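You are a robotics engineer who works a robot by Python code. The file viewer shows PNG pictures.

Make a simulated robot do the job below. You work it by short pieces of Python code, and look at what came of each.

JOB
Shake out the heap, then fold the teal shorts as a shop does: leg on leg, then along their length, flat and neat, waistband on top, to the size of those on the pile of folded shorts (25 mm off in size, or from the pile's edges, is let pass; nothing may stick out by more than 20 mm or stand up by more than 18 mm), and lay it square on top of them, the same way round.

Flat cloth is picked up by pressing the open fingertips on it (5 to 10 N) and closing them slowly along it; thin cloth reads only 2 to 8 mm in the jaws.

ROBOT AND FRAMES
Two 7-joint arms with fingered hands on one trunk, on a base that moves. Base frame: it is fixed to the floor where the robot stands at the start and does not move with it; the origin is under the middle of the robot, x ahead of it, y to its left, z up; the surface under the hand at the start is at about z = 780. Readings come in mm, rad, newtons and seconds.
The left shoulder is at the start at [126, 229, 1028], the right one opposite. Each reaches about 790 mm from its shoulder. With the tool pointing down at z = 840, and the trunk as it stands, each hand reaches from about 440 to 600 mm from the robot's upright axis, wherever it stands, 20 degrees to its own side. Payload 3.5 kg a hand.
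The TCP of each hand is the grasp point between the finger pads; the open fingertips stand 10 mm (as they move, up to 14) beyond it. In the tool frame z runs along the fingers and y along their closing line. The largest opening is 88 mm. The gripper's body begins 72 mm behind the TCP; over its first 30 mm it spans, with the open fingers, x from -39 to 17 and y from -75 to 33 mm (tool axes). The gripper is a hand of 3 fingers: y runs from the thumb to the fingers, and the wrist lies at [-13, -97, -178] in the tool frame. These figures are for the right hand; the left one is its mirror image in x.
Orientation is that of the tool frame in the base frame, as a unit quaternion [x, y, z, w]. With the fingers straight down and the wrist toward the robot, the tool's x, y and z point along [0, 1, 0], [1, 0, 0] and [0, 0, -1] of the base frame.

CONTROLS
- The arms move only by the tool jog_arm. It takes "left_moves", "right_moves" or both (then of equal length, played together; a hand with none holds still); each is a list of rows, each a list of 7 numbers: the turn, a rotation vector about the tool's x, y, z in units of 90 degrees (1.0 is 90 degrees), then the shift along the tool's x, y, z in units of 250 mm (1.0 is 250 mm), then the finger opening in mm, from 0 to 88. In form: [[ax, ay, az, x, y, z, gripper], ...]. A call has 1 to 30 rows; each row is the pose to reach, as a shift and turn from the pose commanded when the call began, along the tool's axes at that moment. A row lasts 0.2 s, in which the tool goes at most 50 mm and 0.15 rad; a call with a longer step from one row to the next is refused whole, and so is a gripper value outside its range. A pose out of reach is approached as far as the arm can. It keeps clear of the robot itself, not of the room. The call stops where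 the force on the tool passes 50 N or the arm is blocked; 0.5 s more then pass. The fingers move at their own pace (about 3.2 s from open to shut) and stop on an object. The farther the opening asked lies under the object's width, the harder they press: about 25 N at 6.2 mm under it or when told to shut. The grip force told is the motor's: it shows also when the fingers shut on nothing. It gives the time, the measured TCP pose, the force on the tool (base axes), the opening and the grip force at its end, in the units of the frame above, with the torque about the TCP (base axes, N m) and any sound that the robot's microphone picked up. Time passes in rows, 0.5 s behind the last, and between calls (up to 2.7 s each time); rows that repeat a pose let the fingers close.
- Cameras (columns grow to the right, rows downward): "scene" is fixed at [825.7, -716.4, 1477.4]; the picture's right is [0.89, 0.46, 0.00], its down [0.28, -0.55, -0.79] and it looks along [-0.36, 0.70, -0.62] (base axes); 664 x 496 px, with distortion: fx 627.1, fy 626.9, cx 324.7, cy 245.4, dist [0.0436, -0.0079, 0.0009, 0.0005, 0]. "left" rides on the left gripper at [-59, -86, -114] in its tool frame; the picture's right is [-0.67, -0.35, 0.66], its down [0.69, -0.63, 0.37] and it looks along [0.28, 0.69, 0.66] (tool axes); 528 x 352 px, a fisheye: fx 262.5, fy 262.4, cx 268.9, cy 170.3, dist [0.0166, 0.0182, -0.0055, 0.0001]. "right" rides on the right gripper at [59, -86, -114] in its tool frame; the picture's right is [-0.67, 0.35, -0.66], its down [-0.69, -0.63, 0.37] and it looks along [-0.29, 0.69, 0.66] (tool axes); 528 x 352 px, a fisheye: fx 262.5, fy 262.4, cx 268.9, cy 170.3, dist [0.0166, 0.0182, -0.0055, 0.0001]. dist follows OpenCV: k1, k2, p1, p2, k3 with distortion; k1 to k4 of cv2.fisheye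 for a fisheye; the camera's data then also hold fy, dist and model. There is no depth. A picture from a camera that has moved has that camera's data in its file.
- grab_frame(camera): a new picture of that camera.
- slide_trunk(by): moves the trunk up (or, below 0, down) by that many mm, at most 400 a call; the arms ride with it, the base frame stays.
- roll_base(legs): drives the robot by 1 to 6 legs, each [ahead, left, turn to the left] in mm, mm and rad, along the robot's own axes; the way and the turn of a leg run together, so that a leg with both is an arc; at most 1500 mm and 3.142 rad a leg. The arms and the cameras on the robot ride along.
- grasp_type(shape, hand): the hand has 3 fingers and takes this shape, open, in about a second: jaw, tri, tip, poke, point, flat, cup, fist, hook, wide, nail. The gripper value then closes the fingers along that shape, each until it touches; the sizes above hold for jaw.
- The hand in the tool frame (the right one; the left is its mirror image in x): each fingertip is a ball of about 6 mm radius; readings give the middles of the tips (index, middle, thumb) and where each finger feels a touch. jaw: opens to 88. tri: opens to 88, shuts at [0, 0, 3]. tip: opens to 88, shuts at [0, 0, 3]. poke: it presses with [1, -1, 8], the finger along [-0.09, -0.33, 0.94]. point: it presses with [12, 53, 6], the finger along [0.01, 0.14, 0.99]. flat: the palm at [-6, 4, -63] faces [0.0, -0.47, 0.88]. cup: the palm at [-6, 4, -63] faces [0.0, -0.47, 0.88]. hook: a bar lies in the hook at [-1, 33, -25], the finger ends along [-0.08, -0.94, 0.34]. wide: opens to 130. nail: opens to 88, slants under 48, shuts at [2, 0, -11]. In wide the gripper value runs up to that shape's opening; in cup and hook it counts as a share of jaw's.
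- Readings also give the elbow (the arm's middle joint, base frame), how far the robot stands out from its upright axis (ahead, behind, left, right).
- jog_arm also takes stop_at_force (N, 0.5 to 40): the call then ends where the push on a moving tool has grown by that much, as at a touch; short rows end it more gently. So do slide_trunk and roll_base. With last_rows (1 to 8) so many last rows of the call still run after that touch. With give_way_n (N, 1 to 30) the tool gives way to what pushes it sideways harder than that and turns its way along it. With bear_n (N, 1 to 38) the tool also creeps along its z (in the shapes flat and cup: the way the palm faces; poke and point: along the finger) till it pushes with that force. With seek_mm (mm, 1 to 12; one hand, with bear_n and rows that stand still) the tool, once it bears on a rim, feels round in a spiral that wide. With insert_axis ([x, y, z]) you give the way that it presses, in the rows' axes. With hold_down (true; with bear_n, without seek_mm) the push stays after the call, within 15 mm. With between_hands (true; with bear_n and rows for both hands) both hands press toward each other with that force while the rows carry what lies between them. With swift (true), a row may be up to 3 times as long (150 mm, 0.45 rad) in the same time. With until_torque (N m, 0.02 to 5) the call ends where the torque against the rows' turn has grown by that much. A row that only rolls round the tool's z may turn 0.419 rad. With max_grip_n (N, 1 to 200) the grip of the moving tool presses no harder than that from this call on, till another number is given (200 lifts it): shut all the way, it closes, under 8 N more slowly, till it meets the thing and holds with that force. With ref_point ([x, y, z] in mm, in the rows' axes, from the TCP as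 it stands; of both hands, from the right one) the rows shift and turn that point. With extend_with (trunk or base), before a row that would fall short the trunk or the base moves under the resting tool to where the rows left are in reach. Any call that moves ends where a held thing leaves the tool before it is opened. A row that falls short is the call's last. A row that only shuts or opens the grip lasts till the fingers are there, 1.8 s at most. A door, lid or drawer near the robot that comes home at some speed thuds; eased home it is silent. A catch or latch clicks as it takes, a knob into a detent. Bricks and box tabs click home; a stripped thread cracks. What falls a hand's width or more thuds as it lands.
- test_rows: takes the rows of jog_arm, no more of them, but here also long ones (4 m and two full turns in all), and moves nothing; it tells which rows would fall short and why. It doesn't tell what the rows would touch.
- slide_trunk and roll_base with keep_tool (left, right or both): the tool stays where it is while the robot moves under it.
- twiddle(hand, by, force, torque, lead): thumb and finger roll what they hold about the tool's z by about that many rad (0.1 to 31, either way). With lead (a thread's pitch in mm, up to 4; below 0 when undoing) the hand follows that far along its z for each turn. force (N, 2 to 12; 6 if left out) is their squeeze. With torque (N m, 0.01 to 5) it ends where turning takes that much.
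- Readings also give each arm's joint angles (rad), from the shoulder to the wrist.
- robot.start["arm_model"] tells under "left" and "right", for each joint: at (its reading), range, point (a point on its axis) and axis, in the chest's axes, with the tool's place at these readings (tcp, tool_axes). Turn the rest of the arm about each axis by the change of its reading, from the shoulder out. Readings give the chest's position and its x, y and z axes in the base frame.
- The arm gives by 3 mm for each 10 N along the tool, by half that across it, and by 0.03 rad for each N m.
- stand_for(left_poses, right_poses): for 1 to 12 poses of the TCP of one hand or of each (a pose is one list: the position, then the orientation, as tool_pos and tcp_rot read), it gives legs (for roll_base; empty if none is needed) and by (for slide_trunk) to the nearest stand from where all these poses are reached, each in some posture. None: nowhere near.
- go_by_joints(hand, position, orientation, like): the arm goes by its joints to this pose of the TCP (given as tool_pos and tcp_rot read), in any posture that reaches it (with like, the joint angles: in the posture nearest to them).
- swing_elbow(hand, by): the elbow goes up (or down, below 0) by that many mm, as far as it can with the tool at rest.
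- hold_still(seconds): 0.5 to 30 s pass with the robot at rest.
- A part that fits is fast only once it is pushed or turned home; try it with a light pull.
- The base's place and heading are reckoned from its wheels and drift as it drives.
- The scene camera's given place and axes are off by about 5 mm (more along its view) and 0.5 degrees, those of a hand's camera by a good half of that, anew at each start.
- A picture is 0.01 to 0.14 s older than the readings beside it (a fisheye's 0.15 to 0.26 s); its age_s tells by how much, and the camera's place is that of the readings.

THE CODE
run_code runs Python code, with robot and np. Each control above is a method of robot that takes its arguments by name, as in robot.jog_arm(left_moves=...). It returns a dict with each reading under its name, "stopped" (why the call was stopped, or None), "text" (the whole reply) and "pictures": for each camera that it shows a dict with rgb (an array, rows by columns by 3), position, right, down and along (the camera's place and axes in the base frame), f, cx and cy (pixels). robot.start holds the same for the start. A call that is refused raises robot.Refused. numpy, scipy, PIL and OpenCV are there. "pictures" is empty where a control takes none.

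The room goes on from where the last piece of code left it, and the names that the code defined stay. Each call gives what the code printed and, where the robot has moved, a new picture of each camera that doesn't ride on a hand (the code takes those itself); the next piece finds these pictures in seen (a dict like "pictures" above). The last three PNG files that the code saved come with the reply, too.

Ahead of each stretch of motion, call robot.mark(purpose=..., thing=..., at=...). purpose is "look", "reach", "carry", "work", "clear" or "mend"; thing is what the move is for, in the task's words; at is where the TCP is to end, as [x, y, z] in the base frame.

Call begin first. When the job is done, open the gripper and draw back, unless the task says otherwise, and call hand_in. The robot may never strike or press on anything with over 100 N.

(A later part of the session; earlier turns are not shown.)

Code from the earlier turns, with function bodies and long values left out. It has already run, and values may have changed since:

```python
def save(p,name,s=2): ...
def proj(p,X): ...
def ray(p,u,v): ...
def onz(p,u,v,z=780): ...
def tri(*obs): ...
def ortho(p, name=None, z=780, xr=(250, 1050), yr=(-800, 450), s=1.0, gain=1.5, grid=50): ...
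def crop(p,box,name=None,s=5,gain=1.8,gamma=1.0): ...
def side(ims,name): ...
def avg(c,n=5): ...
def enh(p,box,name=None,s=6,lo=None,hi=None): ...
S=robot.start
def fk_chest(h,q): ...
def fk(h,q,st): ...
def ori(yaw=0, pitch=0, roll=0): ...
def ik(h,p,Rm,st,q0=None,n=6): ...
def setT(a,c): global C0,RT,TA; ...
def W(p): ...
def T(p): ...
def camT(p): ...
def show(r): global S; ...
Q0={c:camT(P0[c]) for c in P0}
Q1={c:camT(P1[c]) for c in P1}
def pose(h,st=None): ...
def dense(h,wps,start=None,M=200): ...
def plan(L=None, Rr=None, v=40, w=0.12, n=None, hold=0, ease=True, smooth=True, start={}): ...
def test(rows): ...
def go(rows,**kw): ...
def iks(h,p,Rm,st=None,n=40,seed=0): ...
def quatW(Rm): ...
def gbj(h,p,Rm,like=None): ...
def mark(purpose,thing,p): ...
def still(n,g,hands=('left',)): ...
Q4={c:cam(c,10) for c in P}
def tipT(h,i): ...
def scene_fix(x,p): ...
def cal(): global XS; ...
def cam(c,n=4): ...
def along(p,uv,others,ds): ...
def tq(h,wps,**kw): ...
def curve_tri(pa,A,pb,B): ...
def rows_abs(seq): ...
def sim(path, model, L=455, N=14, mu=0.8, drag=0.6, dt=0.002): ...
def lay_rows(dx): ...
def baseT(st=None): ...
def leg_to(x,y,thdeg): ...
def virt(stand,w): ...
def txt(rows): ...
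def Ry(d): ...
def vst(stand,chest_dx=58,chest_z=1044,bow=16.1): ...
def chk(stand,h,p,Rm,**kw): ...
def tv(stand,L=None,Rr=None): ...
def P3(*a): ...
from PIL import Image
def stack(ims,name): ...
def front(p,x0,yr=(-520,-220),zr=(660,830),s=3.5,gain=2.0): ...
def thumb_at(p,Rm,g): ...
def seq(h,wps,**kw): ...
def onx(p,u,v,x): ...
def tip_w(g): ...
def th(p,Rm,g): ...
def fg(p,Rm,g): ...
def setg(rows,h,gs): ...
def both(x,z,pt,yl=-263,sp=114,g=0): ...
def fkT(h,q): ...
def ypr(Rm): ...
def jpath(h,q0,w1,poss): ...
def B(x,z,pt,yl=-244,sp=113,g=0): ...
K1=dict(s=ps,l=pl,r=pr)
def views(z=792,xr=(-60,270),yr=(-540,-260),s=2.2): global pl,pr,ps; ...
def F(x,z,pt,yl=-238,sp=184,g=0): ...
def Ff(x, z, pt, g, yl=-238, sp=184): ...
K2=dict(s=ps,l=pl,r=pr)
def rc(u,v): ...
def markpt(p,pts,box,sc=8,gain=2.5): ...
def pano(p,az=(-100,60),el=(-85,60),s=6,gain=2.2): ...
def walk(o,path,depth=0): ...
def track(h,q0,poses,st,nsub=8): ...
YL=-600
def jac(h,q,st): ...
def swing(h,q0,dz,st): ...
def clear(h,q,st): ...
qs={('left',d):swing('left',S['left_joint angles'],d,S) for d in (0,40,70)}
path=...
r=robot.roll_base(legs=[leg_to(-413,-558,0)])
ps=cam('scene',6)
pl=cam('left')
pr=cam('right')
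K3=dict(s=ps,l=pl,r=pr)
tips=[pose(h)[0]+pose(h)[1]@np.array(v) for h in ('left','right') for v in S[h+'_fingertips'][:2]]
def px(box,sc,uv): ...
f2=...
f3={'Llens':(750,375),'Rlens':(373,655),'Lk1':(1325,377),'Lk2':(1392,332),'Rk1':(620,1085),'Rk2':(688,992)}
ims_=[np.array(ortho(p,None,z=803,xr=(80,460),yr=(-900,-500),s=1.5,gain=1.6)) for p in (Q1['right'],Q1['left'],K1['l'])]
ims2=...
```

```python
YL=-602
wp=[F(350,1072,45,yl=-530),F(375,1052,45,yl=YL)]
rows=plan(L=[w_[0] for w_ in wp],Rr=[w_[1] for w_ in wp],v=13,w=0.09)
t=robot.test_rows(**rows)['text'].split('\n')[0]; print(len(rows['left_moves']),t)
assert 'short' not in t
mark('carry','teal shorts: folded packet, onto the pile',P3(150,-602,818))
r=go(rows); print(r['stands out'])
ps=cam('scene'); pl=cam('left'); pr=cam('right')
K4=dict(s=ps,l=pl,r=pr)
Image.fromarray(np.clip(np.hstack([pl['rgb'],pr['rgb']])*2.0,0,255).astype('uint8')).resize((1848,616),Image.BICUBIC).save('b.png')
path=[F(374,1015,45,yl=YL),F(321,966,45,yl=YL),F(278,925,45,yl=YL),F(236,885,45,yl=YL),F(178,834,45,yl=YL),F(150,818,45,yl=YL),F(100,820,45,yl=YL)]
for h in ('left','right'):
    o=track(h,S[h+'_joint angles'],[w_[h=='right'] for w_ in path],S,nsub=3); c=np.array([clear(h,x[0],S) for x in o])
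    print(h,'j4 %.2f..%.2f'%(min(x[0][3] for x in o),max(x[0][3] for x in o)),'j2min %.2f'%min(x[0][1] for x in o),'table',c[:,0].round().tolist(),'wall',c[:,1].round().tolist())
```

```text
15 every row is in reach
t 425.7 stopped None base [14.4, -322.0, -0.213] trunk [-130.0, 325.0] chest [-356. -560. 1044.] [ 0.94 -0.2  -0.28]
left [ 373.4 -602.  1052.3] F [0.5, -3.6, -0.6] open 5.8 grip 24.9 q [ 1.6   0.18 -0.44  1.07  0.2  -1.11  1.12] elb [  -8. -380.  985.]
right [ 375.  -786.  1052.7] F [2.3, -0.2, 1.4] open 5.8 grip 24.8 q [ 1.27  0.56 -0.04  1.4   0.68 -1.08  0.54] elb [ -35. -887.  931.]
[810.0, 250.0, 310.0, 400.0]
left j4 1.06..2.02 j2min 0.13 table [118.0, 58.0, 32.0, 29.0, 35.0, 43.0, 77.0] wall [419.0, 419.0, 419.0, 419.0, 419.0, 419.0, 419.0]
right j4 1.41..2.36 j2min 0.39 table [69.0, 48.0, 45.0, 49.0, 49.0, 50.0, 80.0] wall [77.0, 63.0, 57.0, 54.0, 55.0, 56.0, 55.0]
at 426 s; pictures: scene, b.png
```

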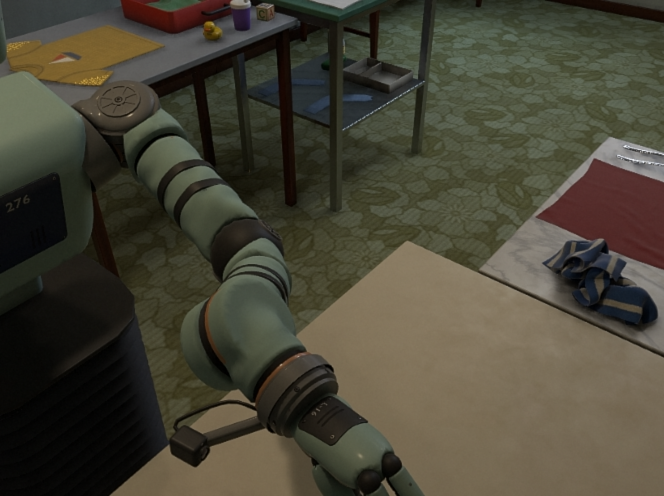

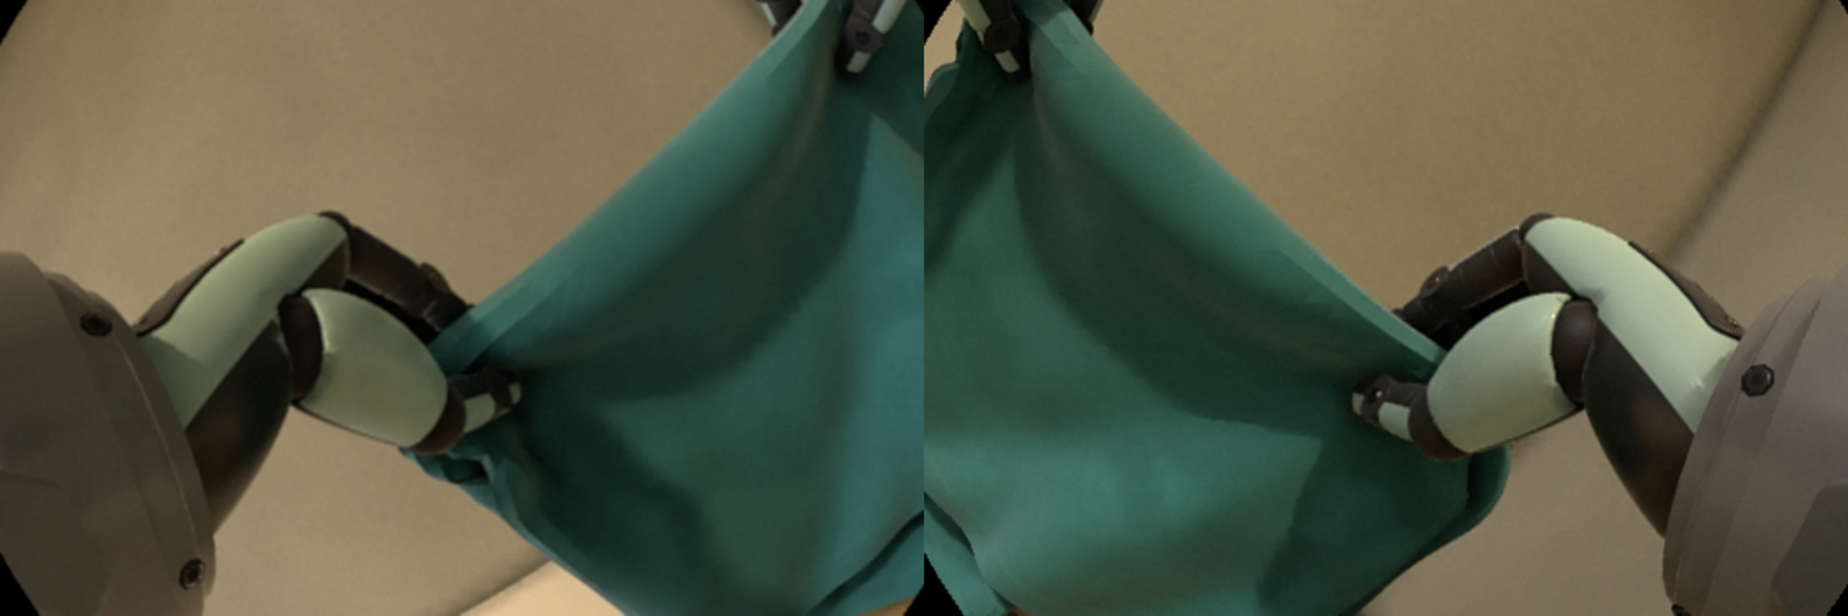

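```python
wp=[F(376,1016,45,yl=YL),F(347,974,45,yl=YL),F(318,956,45,yl=YL),F(268,916,45,yl=YL)]
rows=plan(L=[w_[0] for w_ in wp],Rr=[w_[1] for w_ in wp],v=14,w=0.09)
t=robot.test_rows(**rows)['text'].split('\n')[0]; print(len(rows['left_moves']),t)
assert 'short' not in t
r=go(rows); print(r['stands out'])
def pv(z=805,xr=(80,460),yr=(-920,-500),s=2.0,gain=2.0):
    global pl,pr
    pl=cam('left'); pr=cam('right')
    Image.fromarray(np.clip(np.hstack([pl['rgb'],pr['rgb']])*gain,0,255).astype('uint8')).resize((1848,616),Image.BICUBIC).save('b.png')
    Image.fromarray(np.hstack([np.array(ortho(p,None,z=z,xr=xr,yr=yr,s=s,gain=gain)) for p in (pl,pr)])).save('c.png')
    print(pl['position'].round(),pr['position'].round())
pv()
```

```text
16 every row is in reach
t 429.6 stopped None base [14.4, -322.0, -0.213] trunk [-130.0, 325.0] chest [-356. -560. 1043.] [ 0.94 -0.2  -0.28]
left [ 267.3 -602.4  916.8] F [0.7, -4.2, 0.5] open 5.8 grip 25.0 q [ 1.17  0.23 -0.66  1.61  0.03 -1.35  1.4 ] elb [ -57. -330.  863.]
right [ 267.8 -785.   915.6] F [1.4, -0.5, 0.7] open 5.8 grip 25.3 q [ 0.74  0.48 -0.    1.91  0.5  -1.03  0.62] elb [-145. -909.  806.]
[700.0, 250.0, 310.0, 420.0]
[ 119. -641.  939.] [ 120. -747.  938.]
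at 430 s; pictures: scene, b.png, c.png
```

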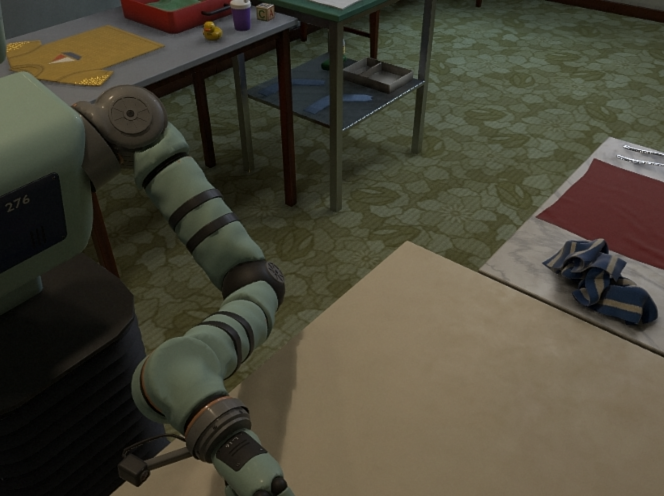

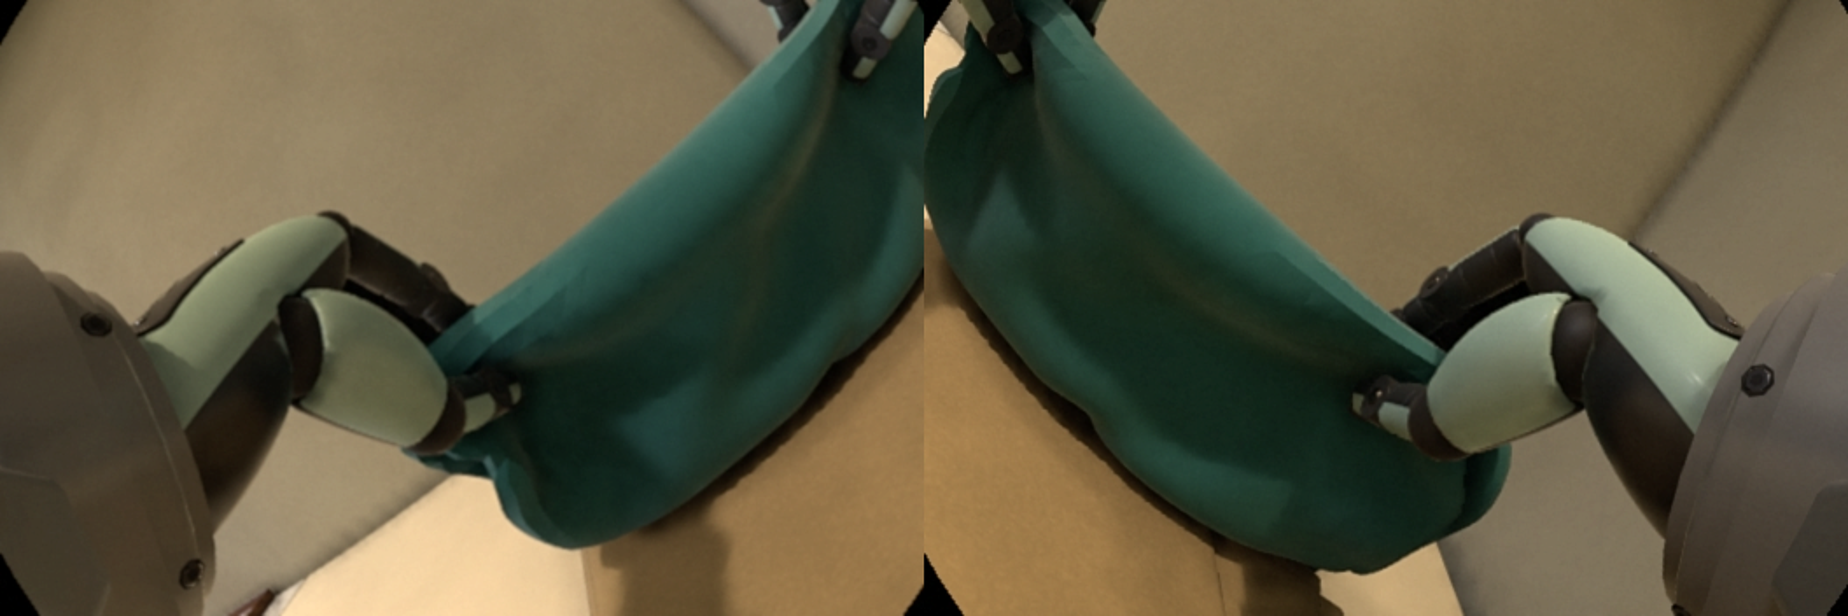

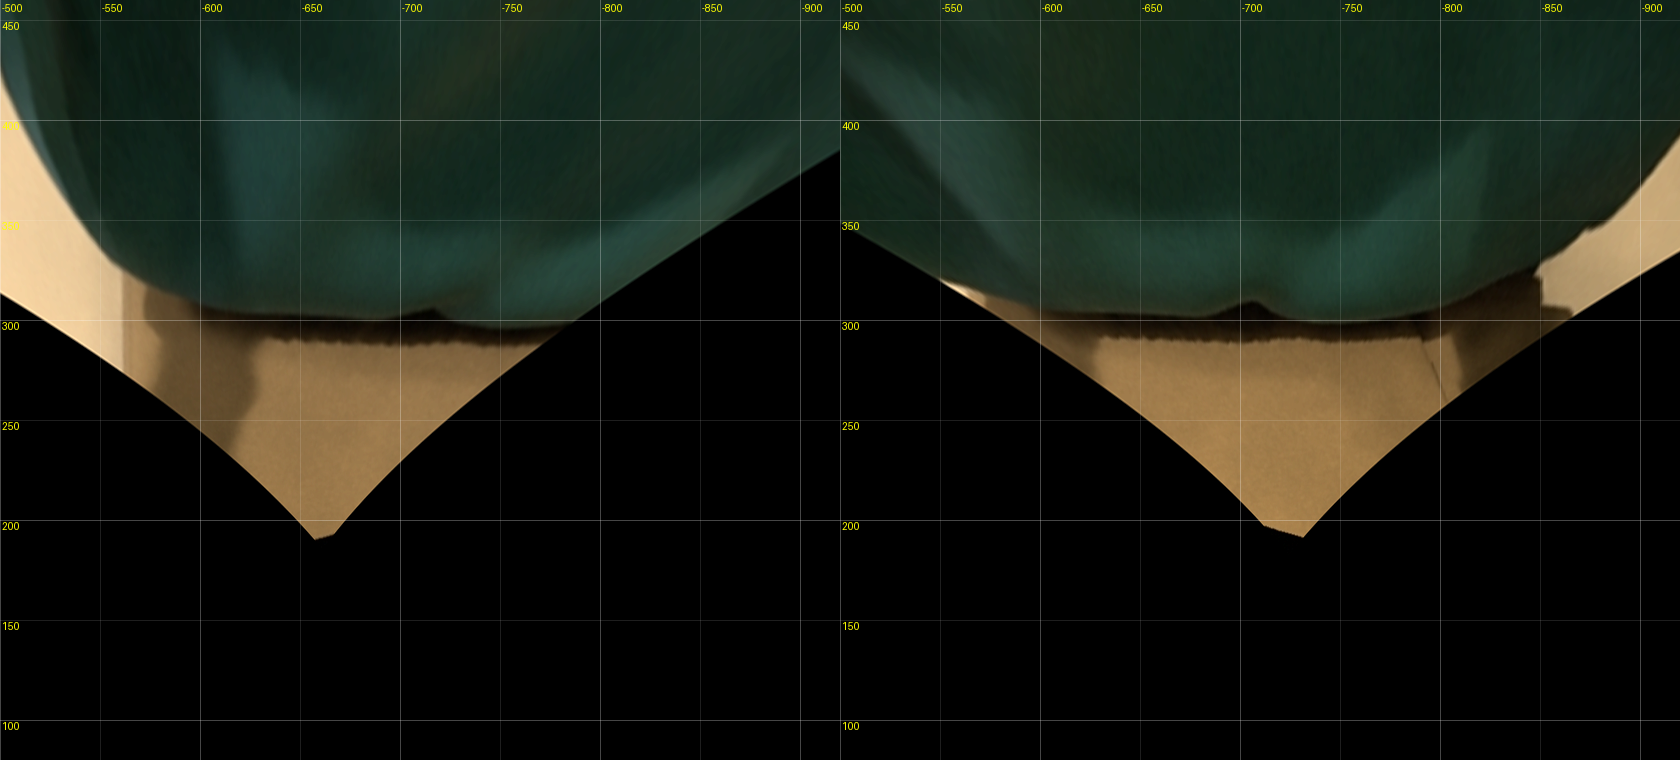

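```python
YL=-604
wp=[F(228,880,45,yl=-603),F(190,848,45,yl=YL),F(170,834,45,yl=YL)]
rows=plan(L=[w_[0] for w_ in wp],Rr=[w_[1] for w_ in wp],v=14,w=0.09)
t=robot.test_rows(**rows)['text'].split('\n')[0]; print(len(rows['left_moves']),t)
assert 'short' not in t
r=go(rows); print(r['stands out'])
pv(z=800,xr=(60,300),s=2.1)
Image.fromarray(np.vstack([np.array(front(p,125,yr=(-900,-520),zr=(765,880),s=4,gain=2.4)) for p in (pl,pr)])).save('a.png')
```

```text
12 every row is in reach
t 433.1 stopped None base [14.4, -322.0, -0.213] trunk [-130.0, 325.0] chest [-358. -560. 1044.] [ 0.94 -0.2  -0.28]
left [ 170.6 -604.8  834.1] F [0.9, -2.2, 2.2] open 5.8 grip 24.8 q [ 0.87  0.22 -0.83  1.85 -0.2  -1.45  1.52] elb [-125. -313.  795.]
right [ 170.3 -787.8  834.6] F [2.9, -0.9, 1.7] open 5.8 grip 24.7 q [ 0.34  0.42 -0.03  2.17  0.35 -0.88  0.6 ] elb [-262. -914.  759.]
[610.0, 250.0, 310.0, 420.0]
[  22. -644.  856.] [  23. -750.  858.]
at 433 s; pictures: scene, b.png, c.png, a.png
```

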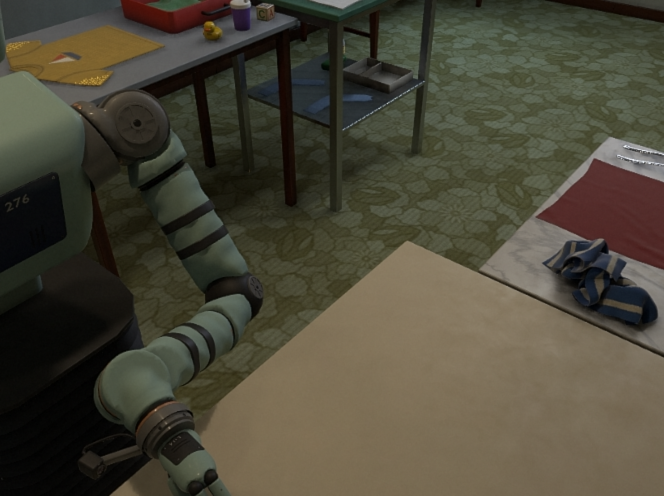

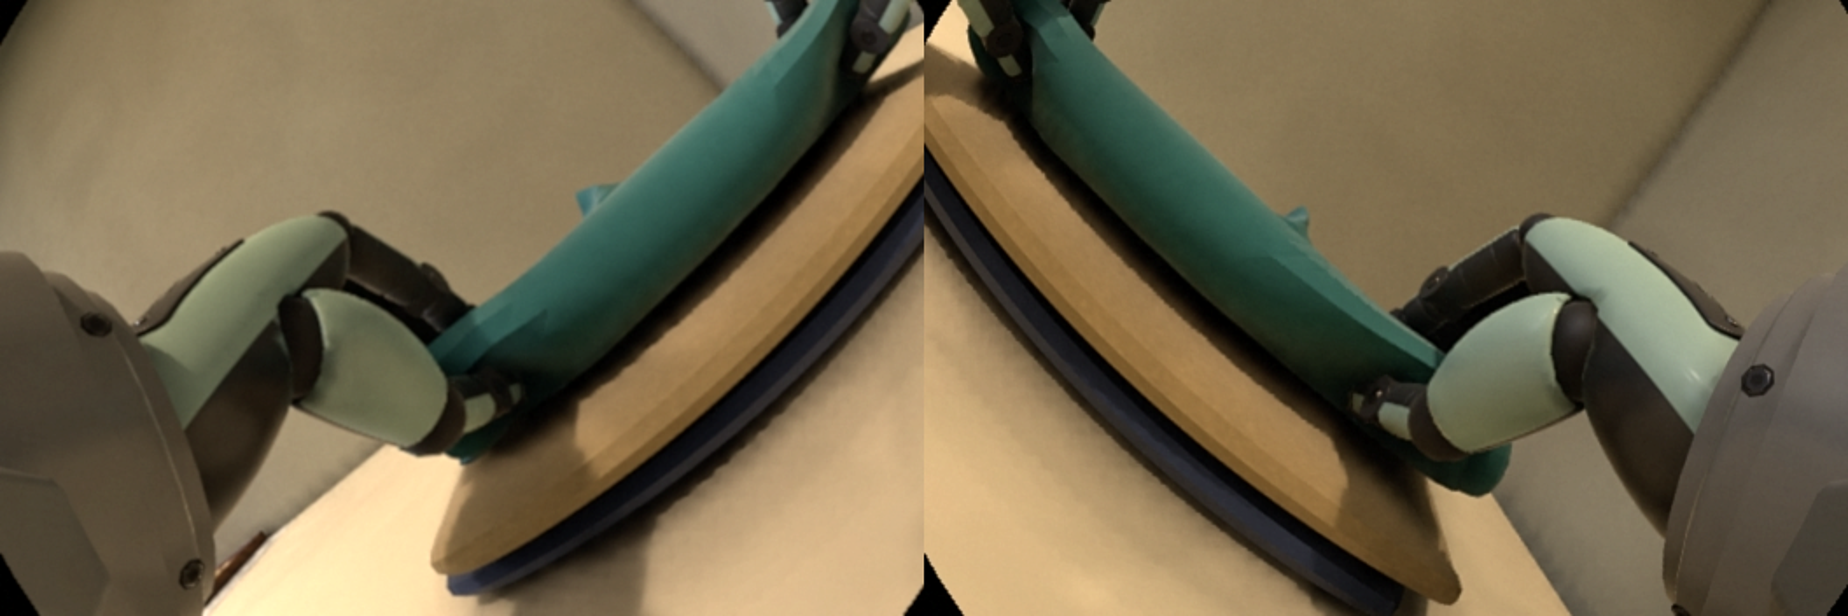

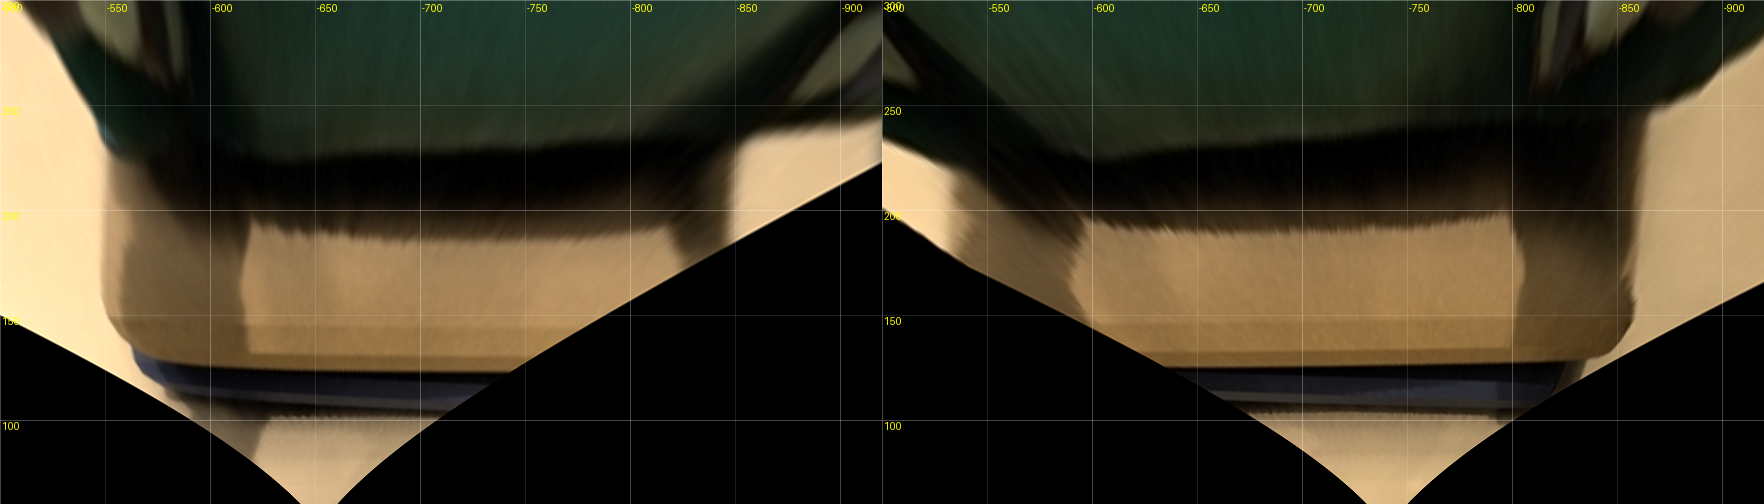

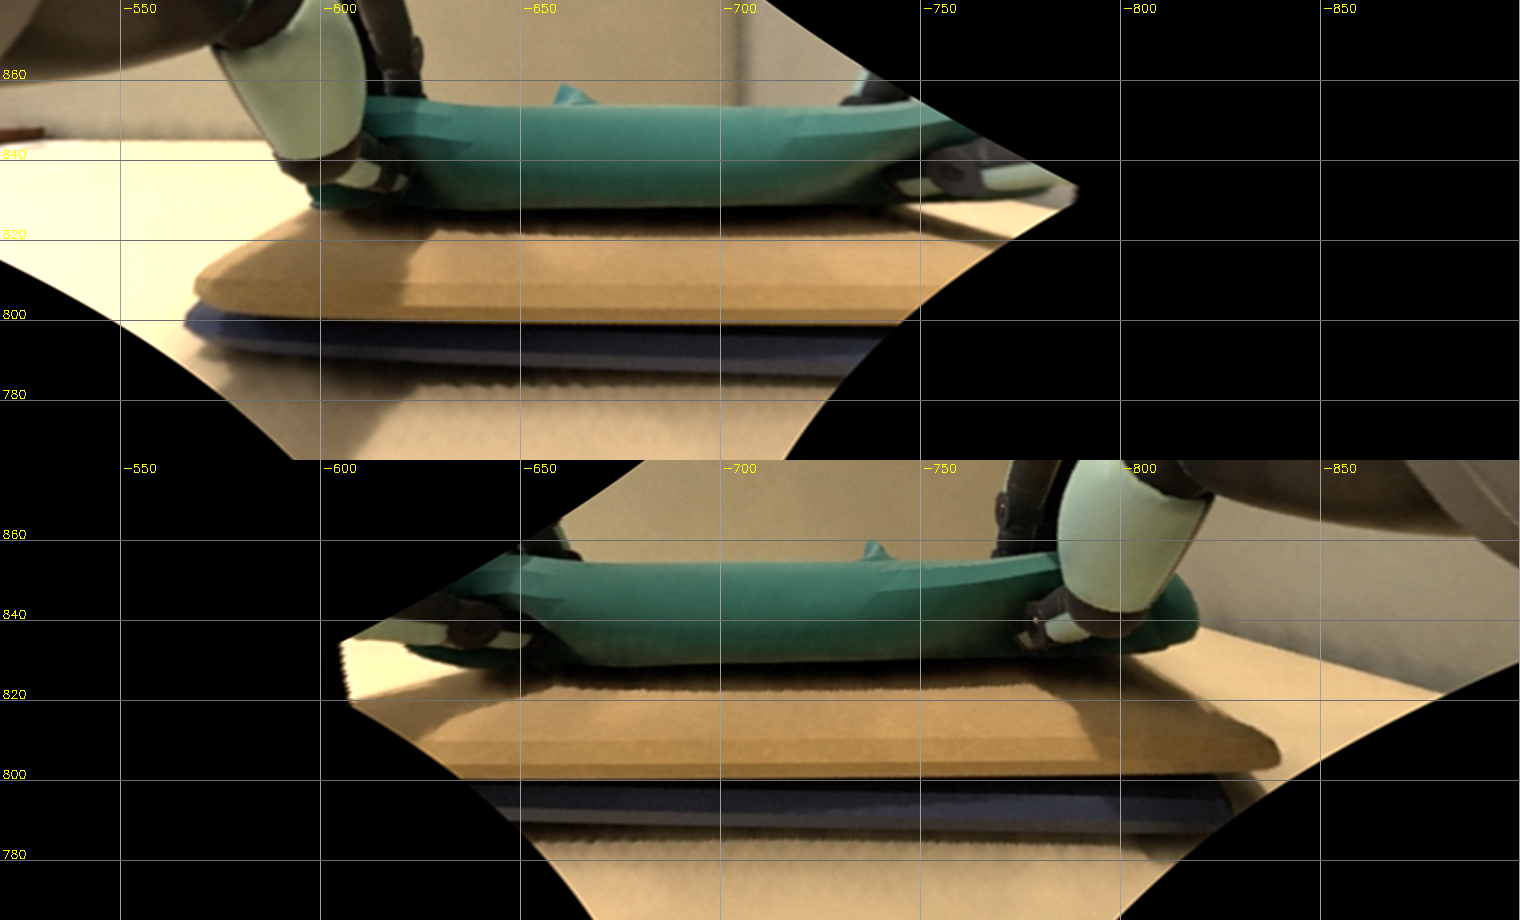

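```python
YL=-604
def Ft(x,z,pt,g,yl=YL,sp=184):   # by thumb tip, keeping TCP y
    out=[]
    for p,Rm,_ in F(x,z,pt,yl,sp,g):
        q=th(p,Rm,max(g,4))[0]; q[1]=p[1]; out.append((q,Rm,g))
    return tuple(out)
wp=[F(167,831,45,yl=YL),F(162,827,45,yl=YL),F(158.5,824.5,45,yl=YL),F(157,823.5,45,yl=YL)]
x0,z0=153.2,816.0
for g,dx in zip([9,14,19,24,29,34,38,40,40,40,40,40,40],[0,0,0,0,-1,-2,-4,-8,-15,-24,-34,-44,-50]):
    wp.append(Ft(x0+dx,z0,45,g))
rows=rows_abs({'left':[w_[0] for w_ in wp],'right':[w_[1] for w_ in wp]})
print([np.round(w_[0][0]).tolist() for w_ in wp])
t=robot.test_rows(**rows)['text'].split('\n')[0]; print(len(rows['left_moves']),t)
for h in ('left','right'):
    o=track(h,S[h+'_joint angles'],[w_[h=='right'] for w_ in (wp[3],wp[10],wp[-1])],S,nsub=3); c=np.array([clear(h,x[0],S) for x in o])
    print(h,'j4 %.2f..%.2f'%(min(x[0][3] for x in o),max(x[0][3] for x in o)),'table',c[:,0].round().tolist(),'wall',c[:,1].round().tolist())
assert 'short' not in t
r=go(rows); print(r['stands out'])
pv(z=820,xr=(60,460),s=1.8)
Image.fromarray(np.vstack([np.array(front(p,130,yr=(-900,-520),zr=(765,880),s=4,gain=2.4)) for p in (pl,pr)])).save('a.png')
```

```text
[[167.0, -604.0, 831.0], [162.0, -604.0, 827.0], [158.0, -604.0, 824.0], [157.0, -604.0, 824.0], [158.0, -604.0, 826.0], [160.0, -604.0, 827.0], [162.0, -604.0, 829.0], [164.0, -604.0, 831.0], [165.0, -604.0, 833.0], [165.0, -604.0, 834.0], [165.0, -604.0, 836.0], [161.0, -604.0, 837.0], [154.0, -604.0, 837.0], [145.0, -604.0, 837.0], [135.0, -604.0, 837.0], [125.0, -604.0, 837.0], [119.0, -604.0, 837.0]]
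17 every row is in reach
left j4 1.86..1.99 table [39.0, 40.0, 65.0] wall [417.0, 417.0, 417.0]
right j4 2.18..2.33 table [53.0, 57.0, 81.0] wall [53.0, 52.0, 50.0]
t 437.7 stopped None base [14.4, -322.0, -0.213] trunk [-130.0, 325.0] chest [-358. -560. 1043.] [ 0.94 -0.2  -0.28]
left [ 119.3 -603.8  836.9] F [0.7, -2.4, 2.3] open 40.7 grip 0.1 q [ 0.77  0.19 -0.87  2.   -0.23 -1.56  1.49] elb [-153. -315.  775.]
right [ 119.6 -787.9  835.7] F [1.8, 0.1, 0.8] open 40.3 grip 0.1 q [ 0.19  0.41 -0.02  2.34  0.33 -0.9   0.61] elb [-309. -915.  754.]
[570.0, 250.0, 320.0, 420.0]
[ -28. -643.  859.] [ -28. -750.  859.]
at 438 s; pictures: scene, b.png, c.png, a.png
```

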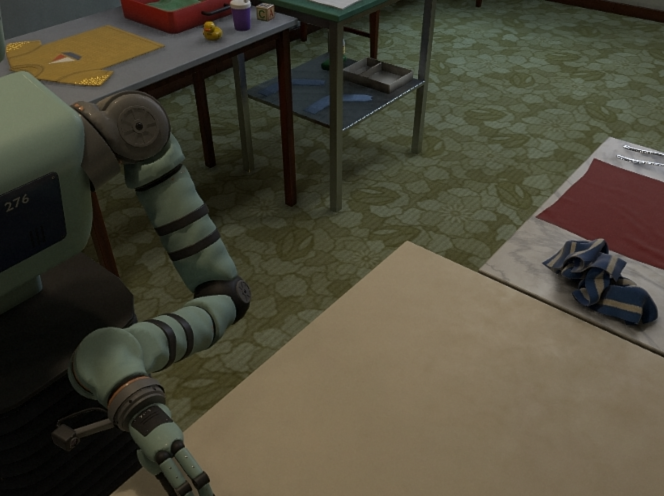

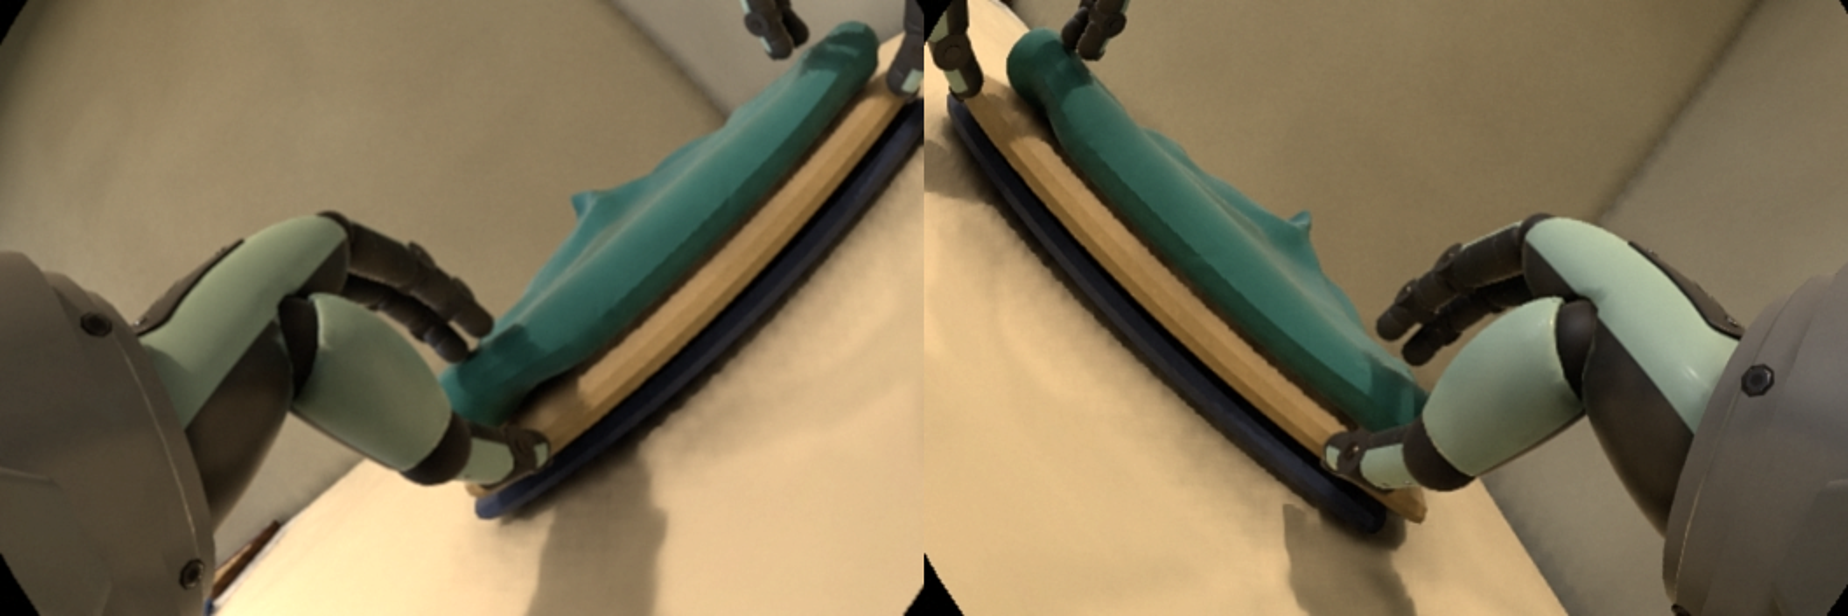

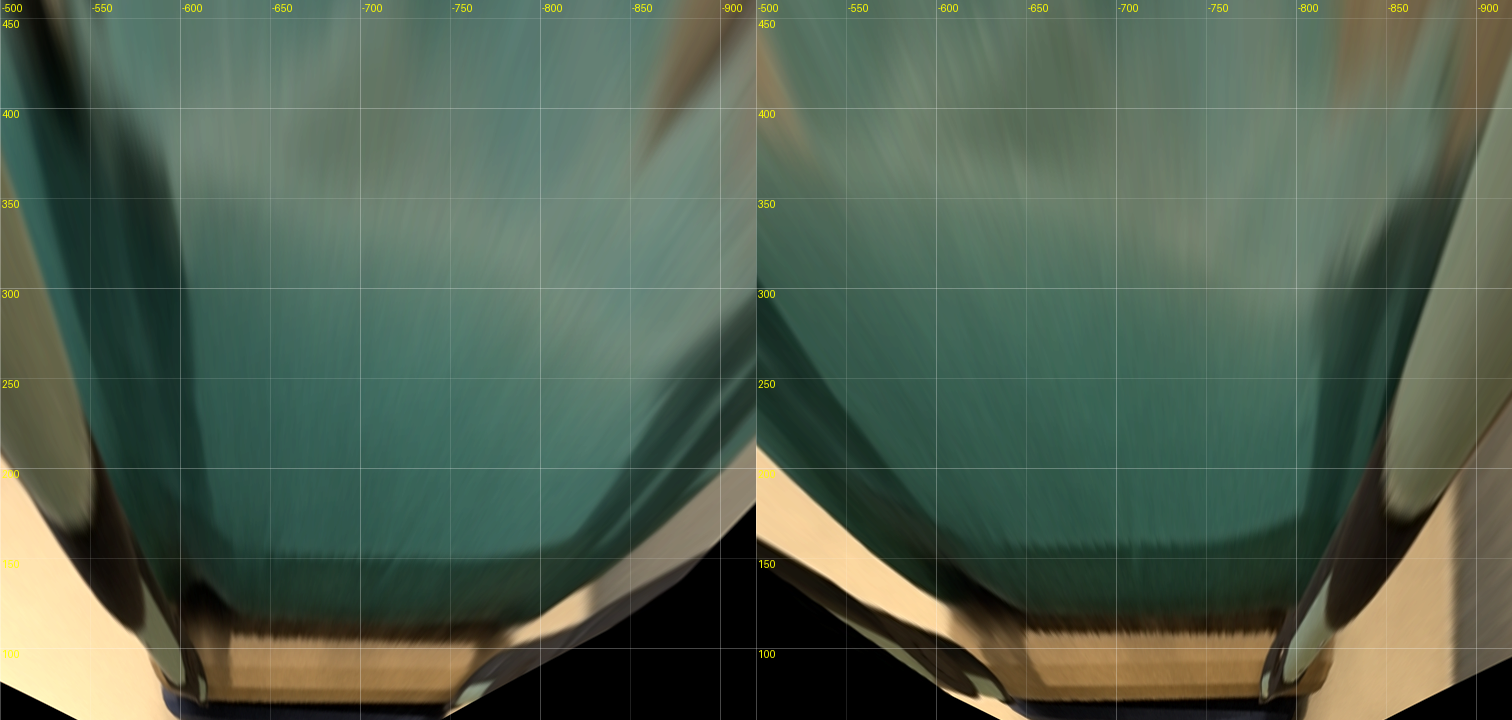

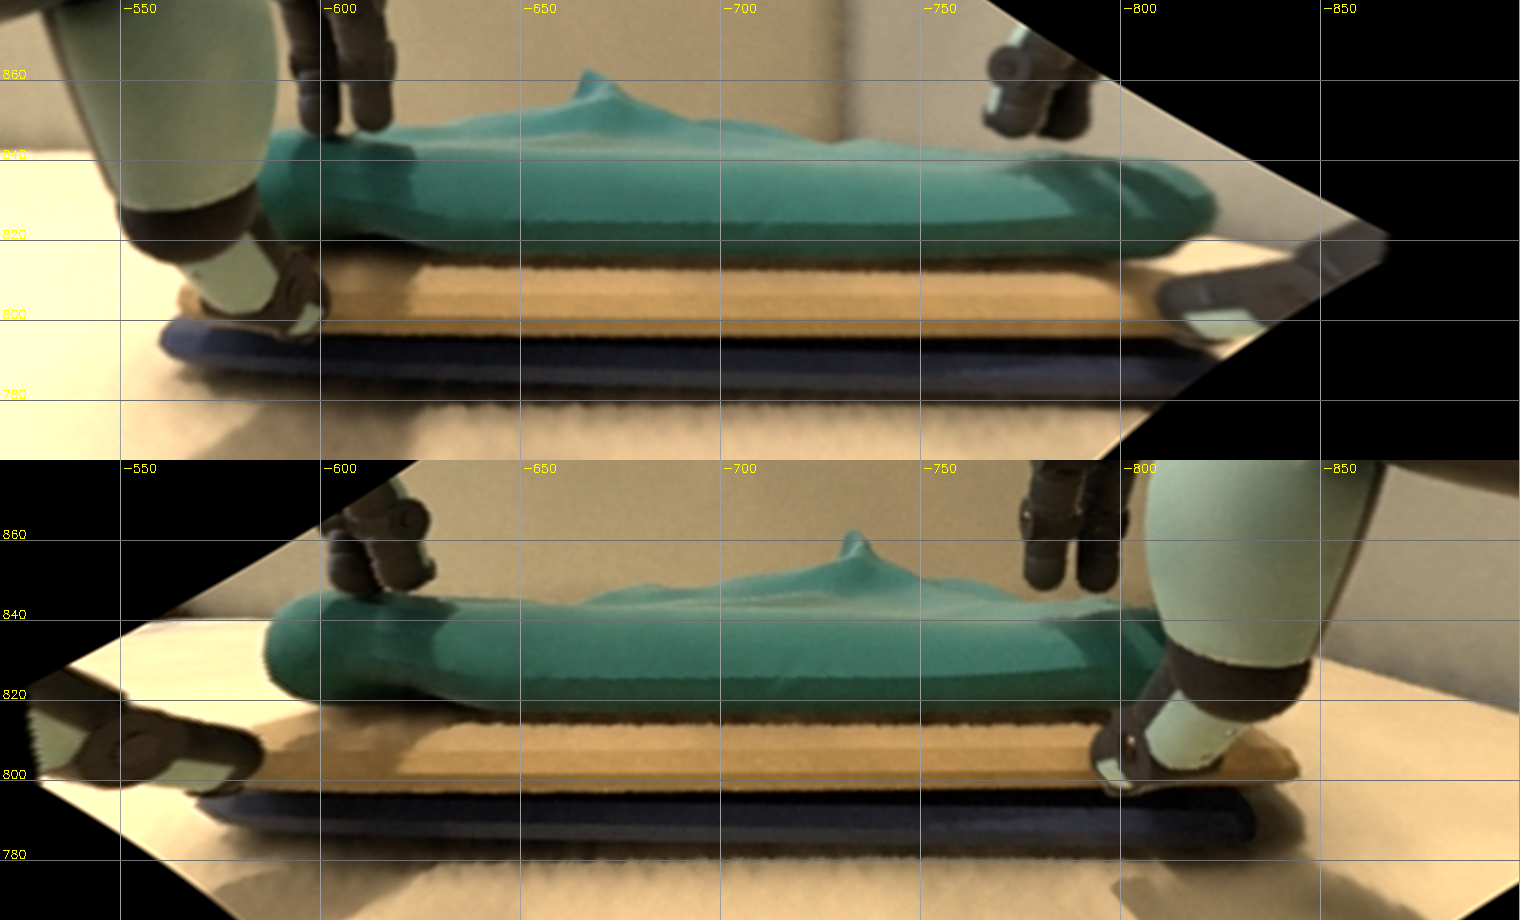

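```python
K5=dict(l=pl,r=pr)
def chk(h,wps,st=None,q0=None):
    st=st or S
    o=track(h,S[h+'_joint angles'] if q0 is None else q0,wps,st,nsub=4); c=np.array([clear(h,x[0],st) for x in o])
    print(h,'j4',[round(float(x[0][3]),2) for x in o],'table',c[:,0].round().tolist(),('wall',c[:,1].round().tolist()) if h=='right' else '','err %.0f'%max(x[2] for x in o),'q',np.round(o[-1][0],2))
    return o[-1][0]
Lw=[(P3(122,-598,880),ori(-9,40,0),40),(P3(150,-570,950),ori(-16,24,0),40),(P3(175,-545,985),ori(-22,12,0),40)]
Rw=[(P3(126,-790,880),ori(7,42,0),40),(P3(175,-802,950),ori(3,30,0),40),(P3(215,-815,985),ori(0,20,0),40)]
chk('left',Lw); chk('right',Rw)
rows=plan(L=Lw,Rr=Rw,v=24,w=0.1)
t=robot.test_rows(**rows)['text'].split('\n')[0]; print(len(rows['left_moves']),t)
def fakecam(h,w_):
    p=dict(pl if h=='left' else pr); p0,R0=pose(h); M=w_[1]@R0.T
    p['position']=w_[0]+M@(np.array(p['position'])-p0)
    for k in ('right','down','along'): p[k]=M@np.array(p[k])
    return p
cor=np.array([[128,-560,825],[395,-556,825],[395,-745,825],[325,-868,815],[130,-848,825]],float)
for h,w_ in (('left',Lw[-1]),('right',Rw[-1])): print(h,np.round(proj(fakecam(h,w_),cor)).tolist())
```

```text
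left j4 [2.07, 2.02, 1.82] table [65.0, 41.0, 56.0]  err 0 q [ 1.28 -0.11  0.02  1.82  0.94 -2.44  0.98]
right j4 [2.39, 2.22, 1.95] table [109.0, 71.0, 54.0] ('wall', [40.0, 50.0, 64.0]) err 0 q [ 1.05  0.54  0.1   1.95  1.09 -2.15  1.04]
10 every row is in reach
left [[433.0, 286.0], [286.0, 197.0], [345.0, 103.0], [408.0, 55.0], [520.0, 57.0]]
right [[-110.0, 149.0], [76.0, 70.0], [161.0, 160.0], [205.0, 252.0], [133.0, 390.0]]
at 438 s; pictures: scene
```

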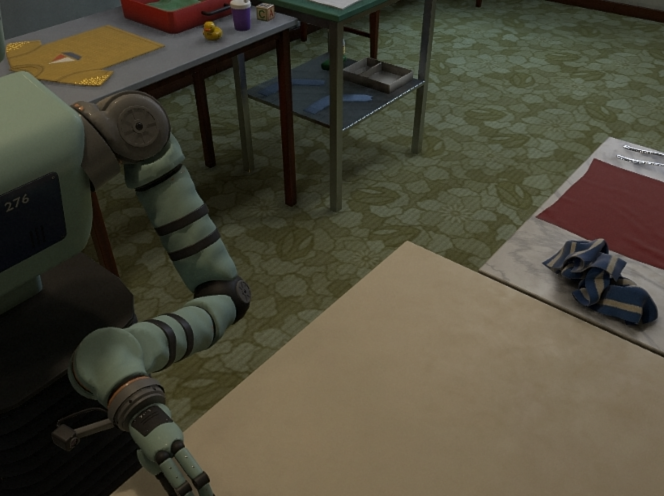

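```python
mark('clear','teal shorts',Rw[-1][0])
r=go(rows); print(r['stands out'])
pv(z=826,xr=(80,460),yr=(-910,-510),s=2.2,gain=1.9)
K6=dict(l=pl,r=pr)
```

```text
t 440.1 stopped None base [14.4, -322.0, -0.213] trunk [-130.0, 325.0] chest [-357. -560. 1044.] [ 0.94 -0.2  -0.28]
left [ 174.2 -544.6  985.8] F [-0.2, -0.8, 0.1] open 40.7 grip 0.1 q [ 1.32  0.26 -0.28  1.86  1.26 -2.32  1.3 ] elb [ -28. -328.  913.]
right [ 214.9 -815.5  985.4] F [0.5, -0.4, 1.0] open 40.3 grip 0.1 q [ 1.06  0.52  0.12  1.97  1.11 -2.2   1.06] elb [ -69. -897.  876.]
[670.0, 250.0, 300.0, 400.0]
[  52. -558. 1078.] [  96. -757. 1064.]
at 440 s; pictures: scene, b.png, c.png
```

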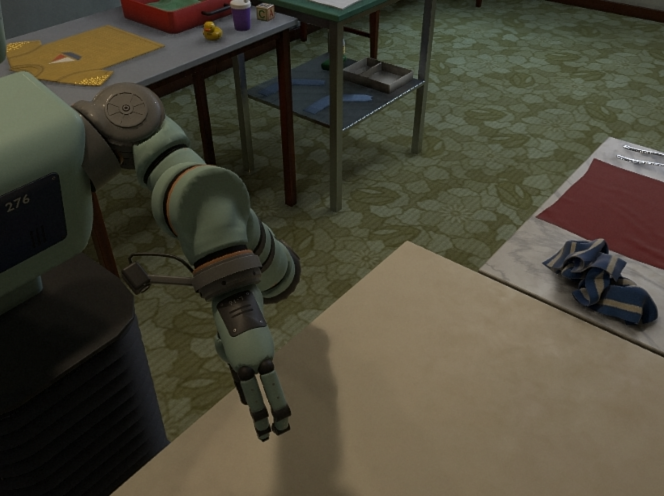

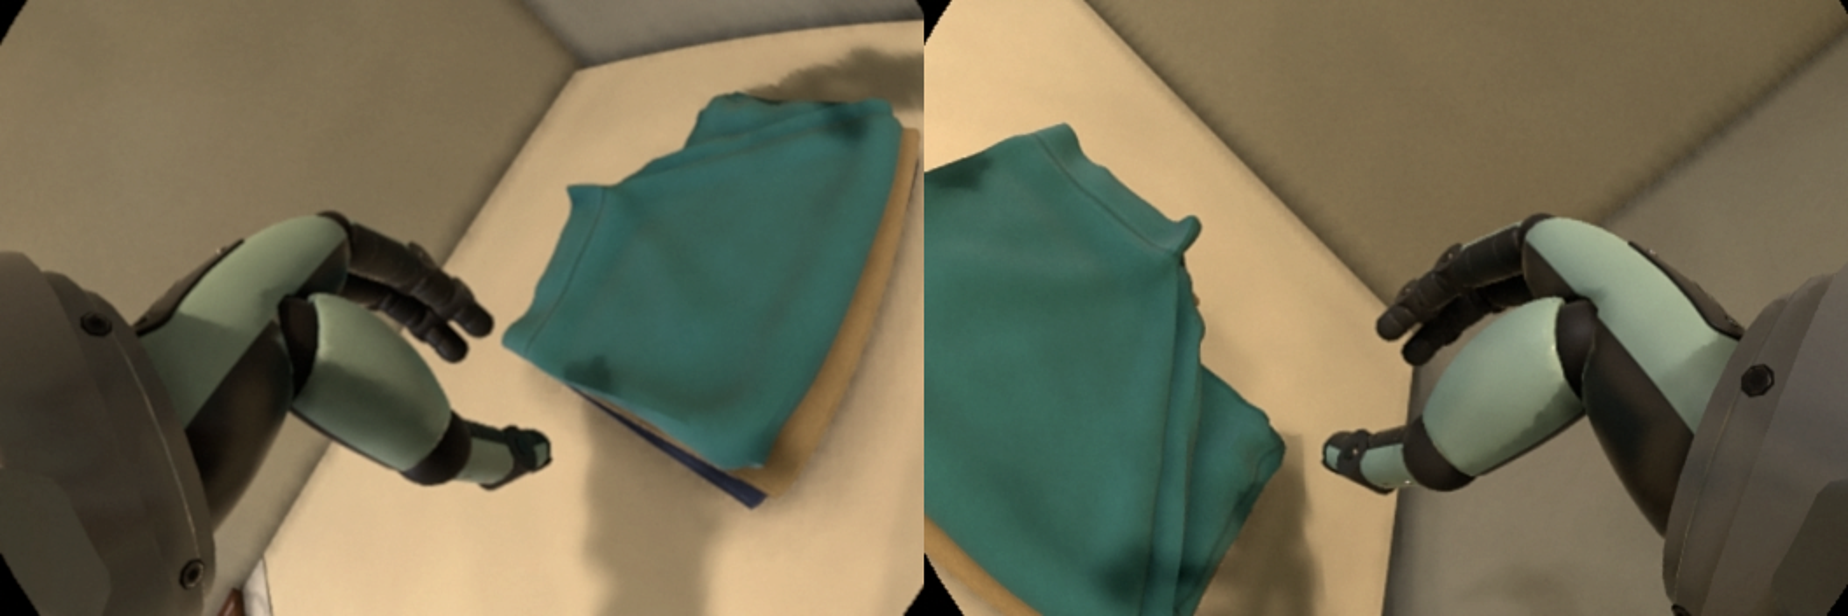

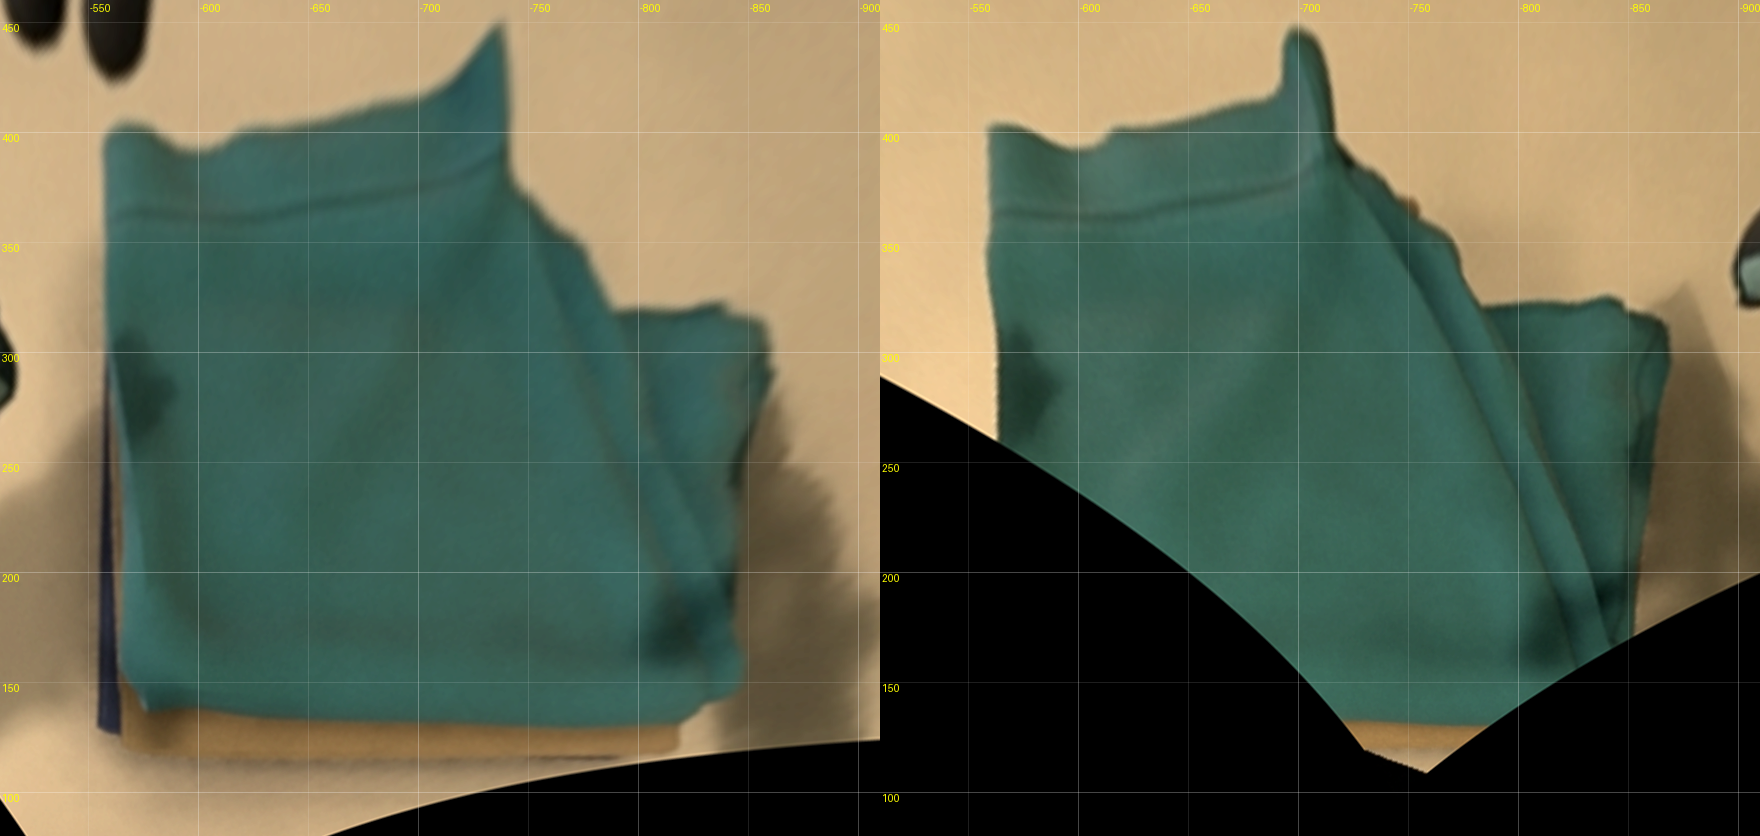

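```python
pl=cam('left',10); pr=cam('right',10)
def zoom(p,P_,half=45,sc=9,gain=2.6,gamma=0.8):
    u,v=np.asarray(proj(p,np.array(P_,float))).ravel(); x0=int(np.clip(u-half,0,528-2*half)); y0=int(np.clip(v-half,0,352-2*half))
    a=np.clip(p['rgb'][y0:y0+2*half,x0:x0+2*half]*gain/255,0,1)**gamma
    print('box',x0,y0,'sc',sc)
    return np.array(Image.fromarray((a*255).astype('uint8')).resize((2*half*sc,2*half*sc),Image.BICUBIC))
Image.fromarray(np.hstack([zoom(p,(380,-715,835),half=50) for p in (pl,pr)])).save('a.png')
Image.fromarray(np.hstack([zoom(K5[k],(380,-705,845),half=40,sc=11) for k in 'lr'])).save('b.png')
Image.fromarray(np.clip((K2['s']['rgb'][320:420,300:450]*3.0/255),0,1).__pow__(.8).__mul__(255).astype('uint8')).resize((1500,1000),Image.BICUBIC).save('c.png')
```

```text
box 289 64 sc 9
box 94 94 sc 9
box 296 82 sc 11
box 168 91 sc 11
at 440 s; pictures: a.png, b.png, c.png
```

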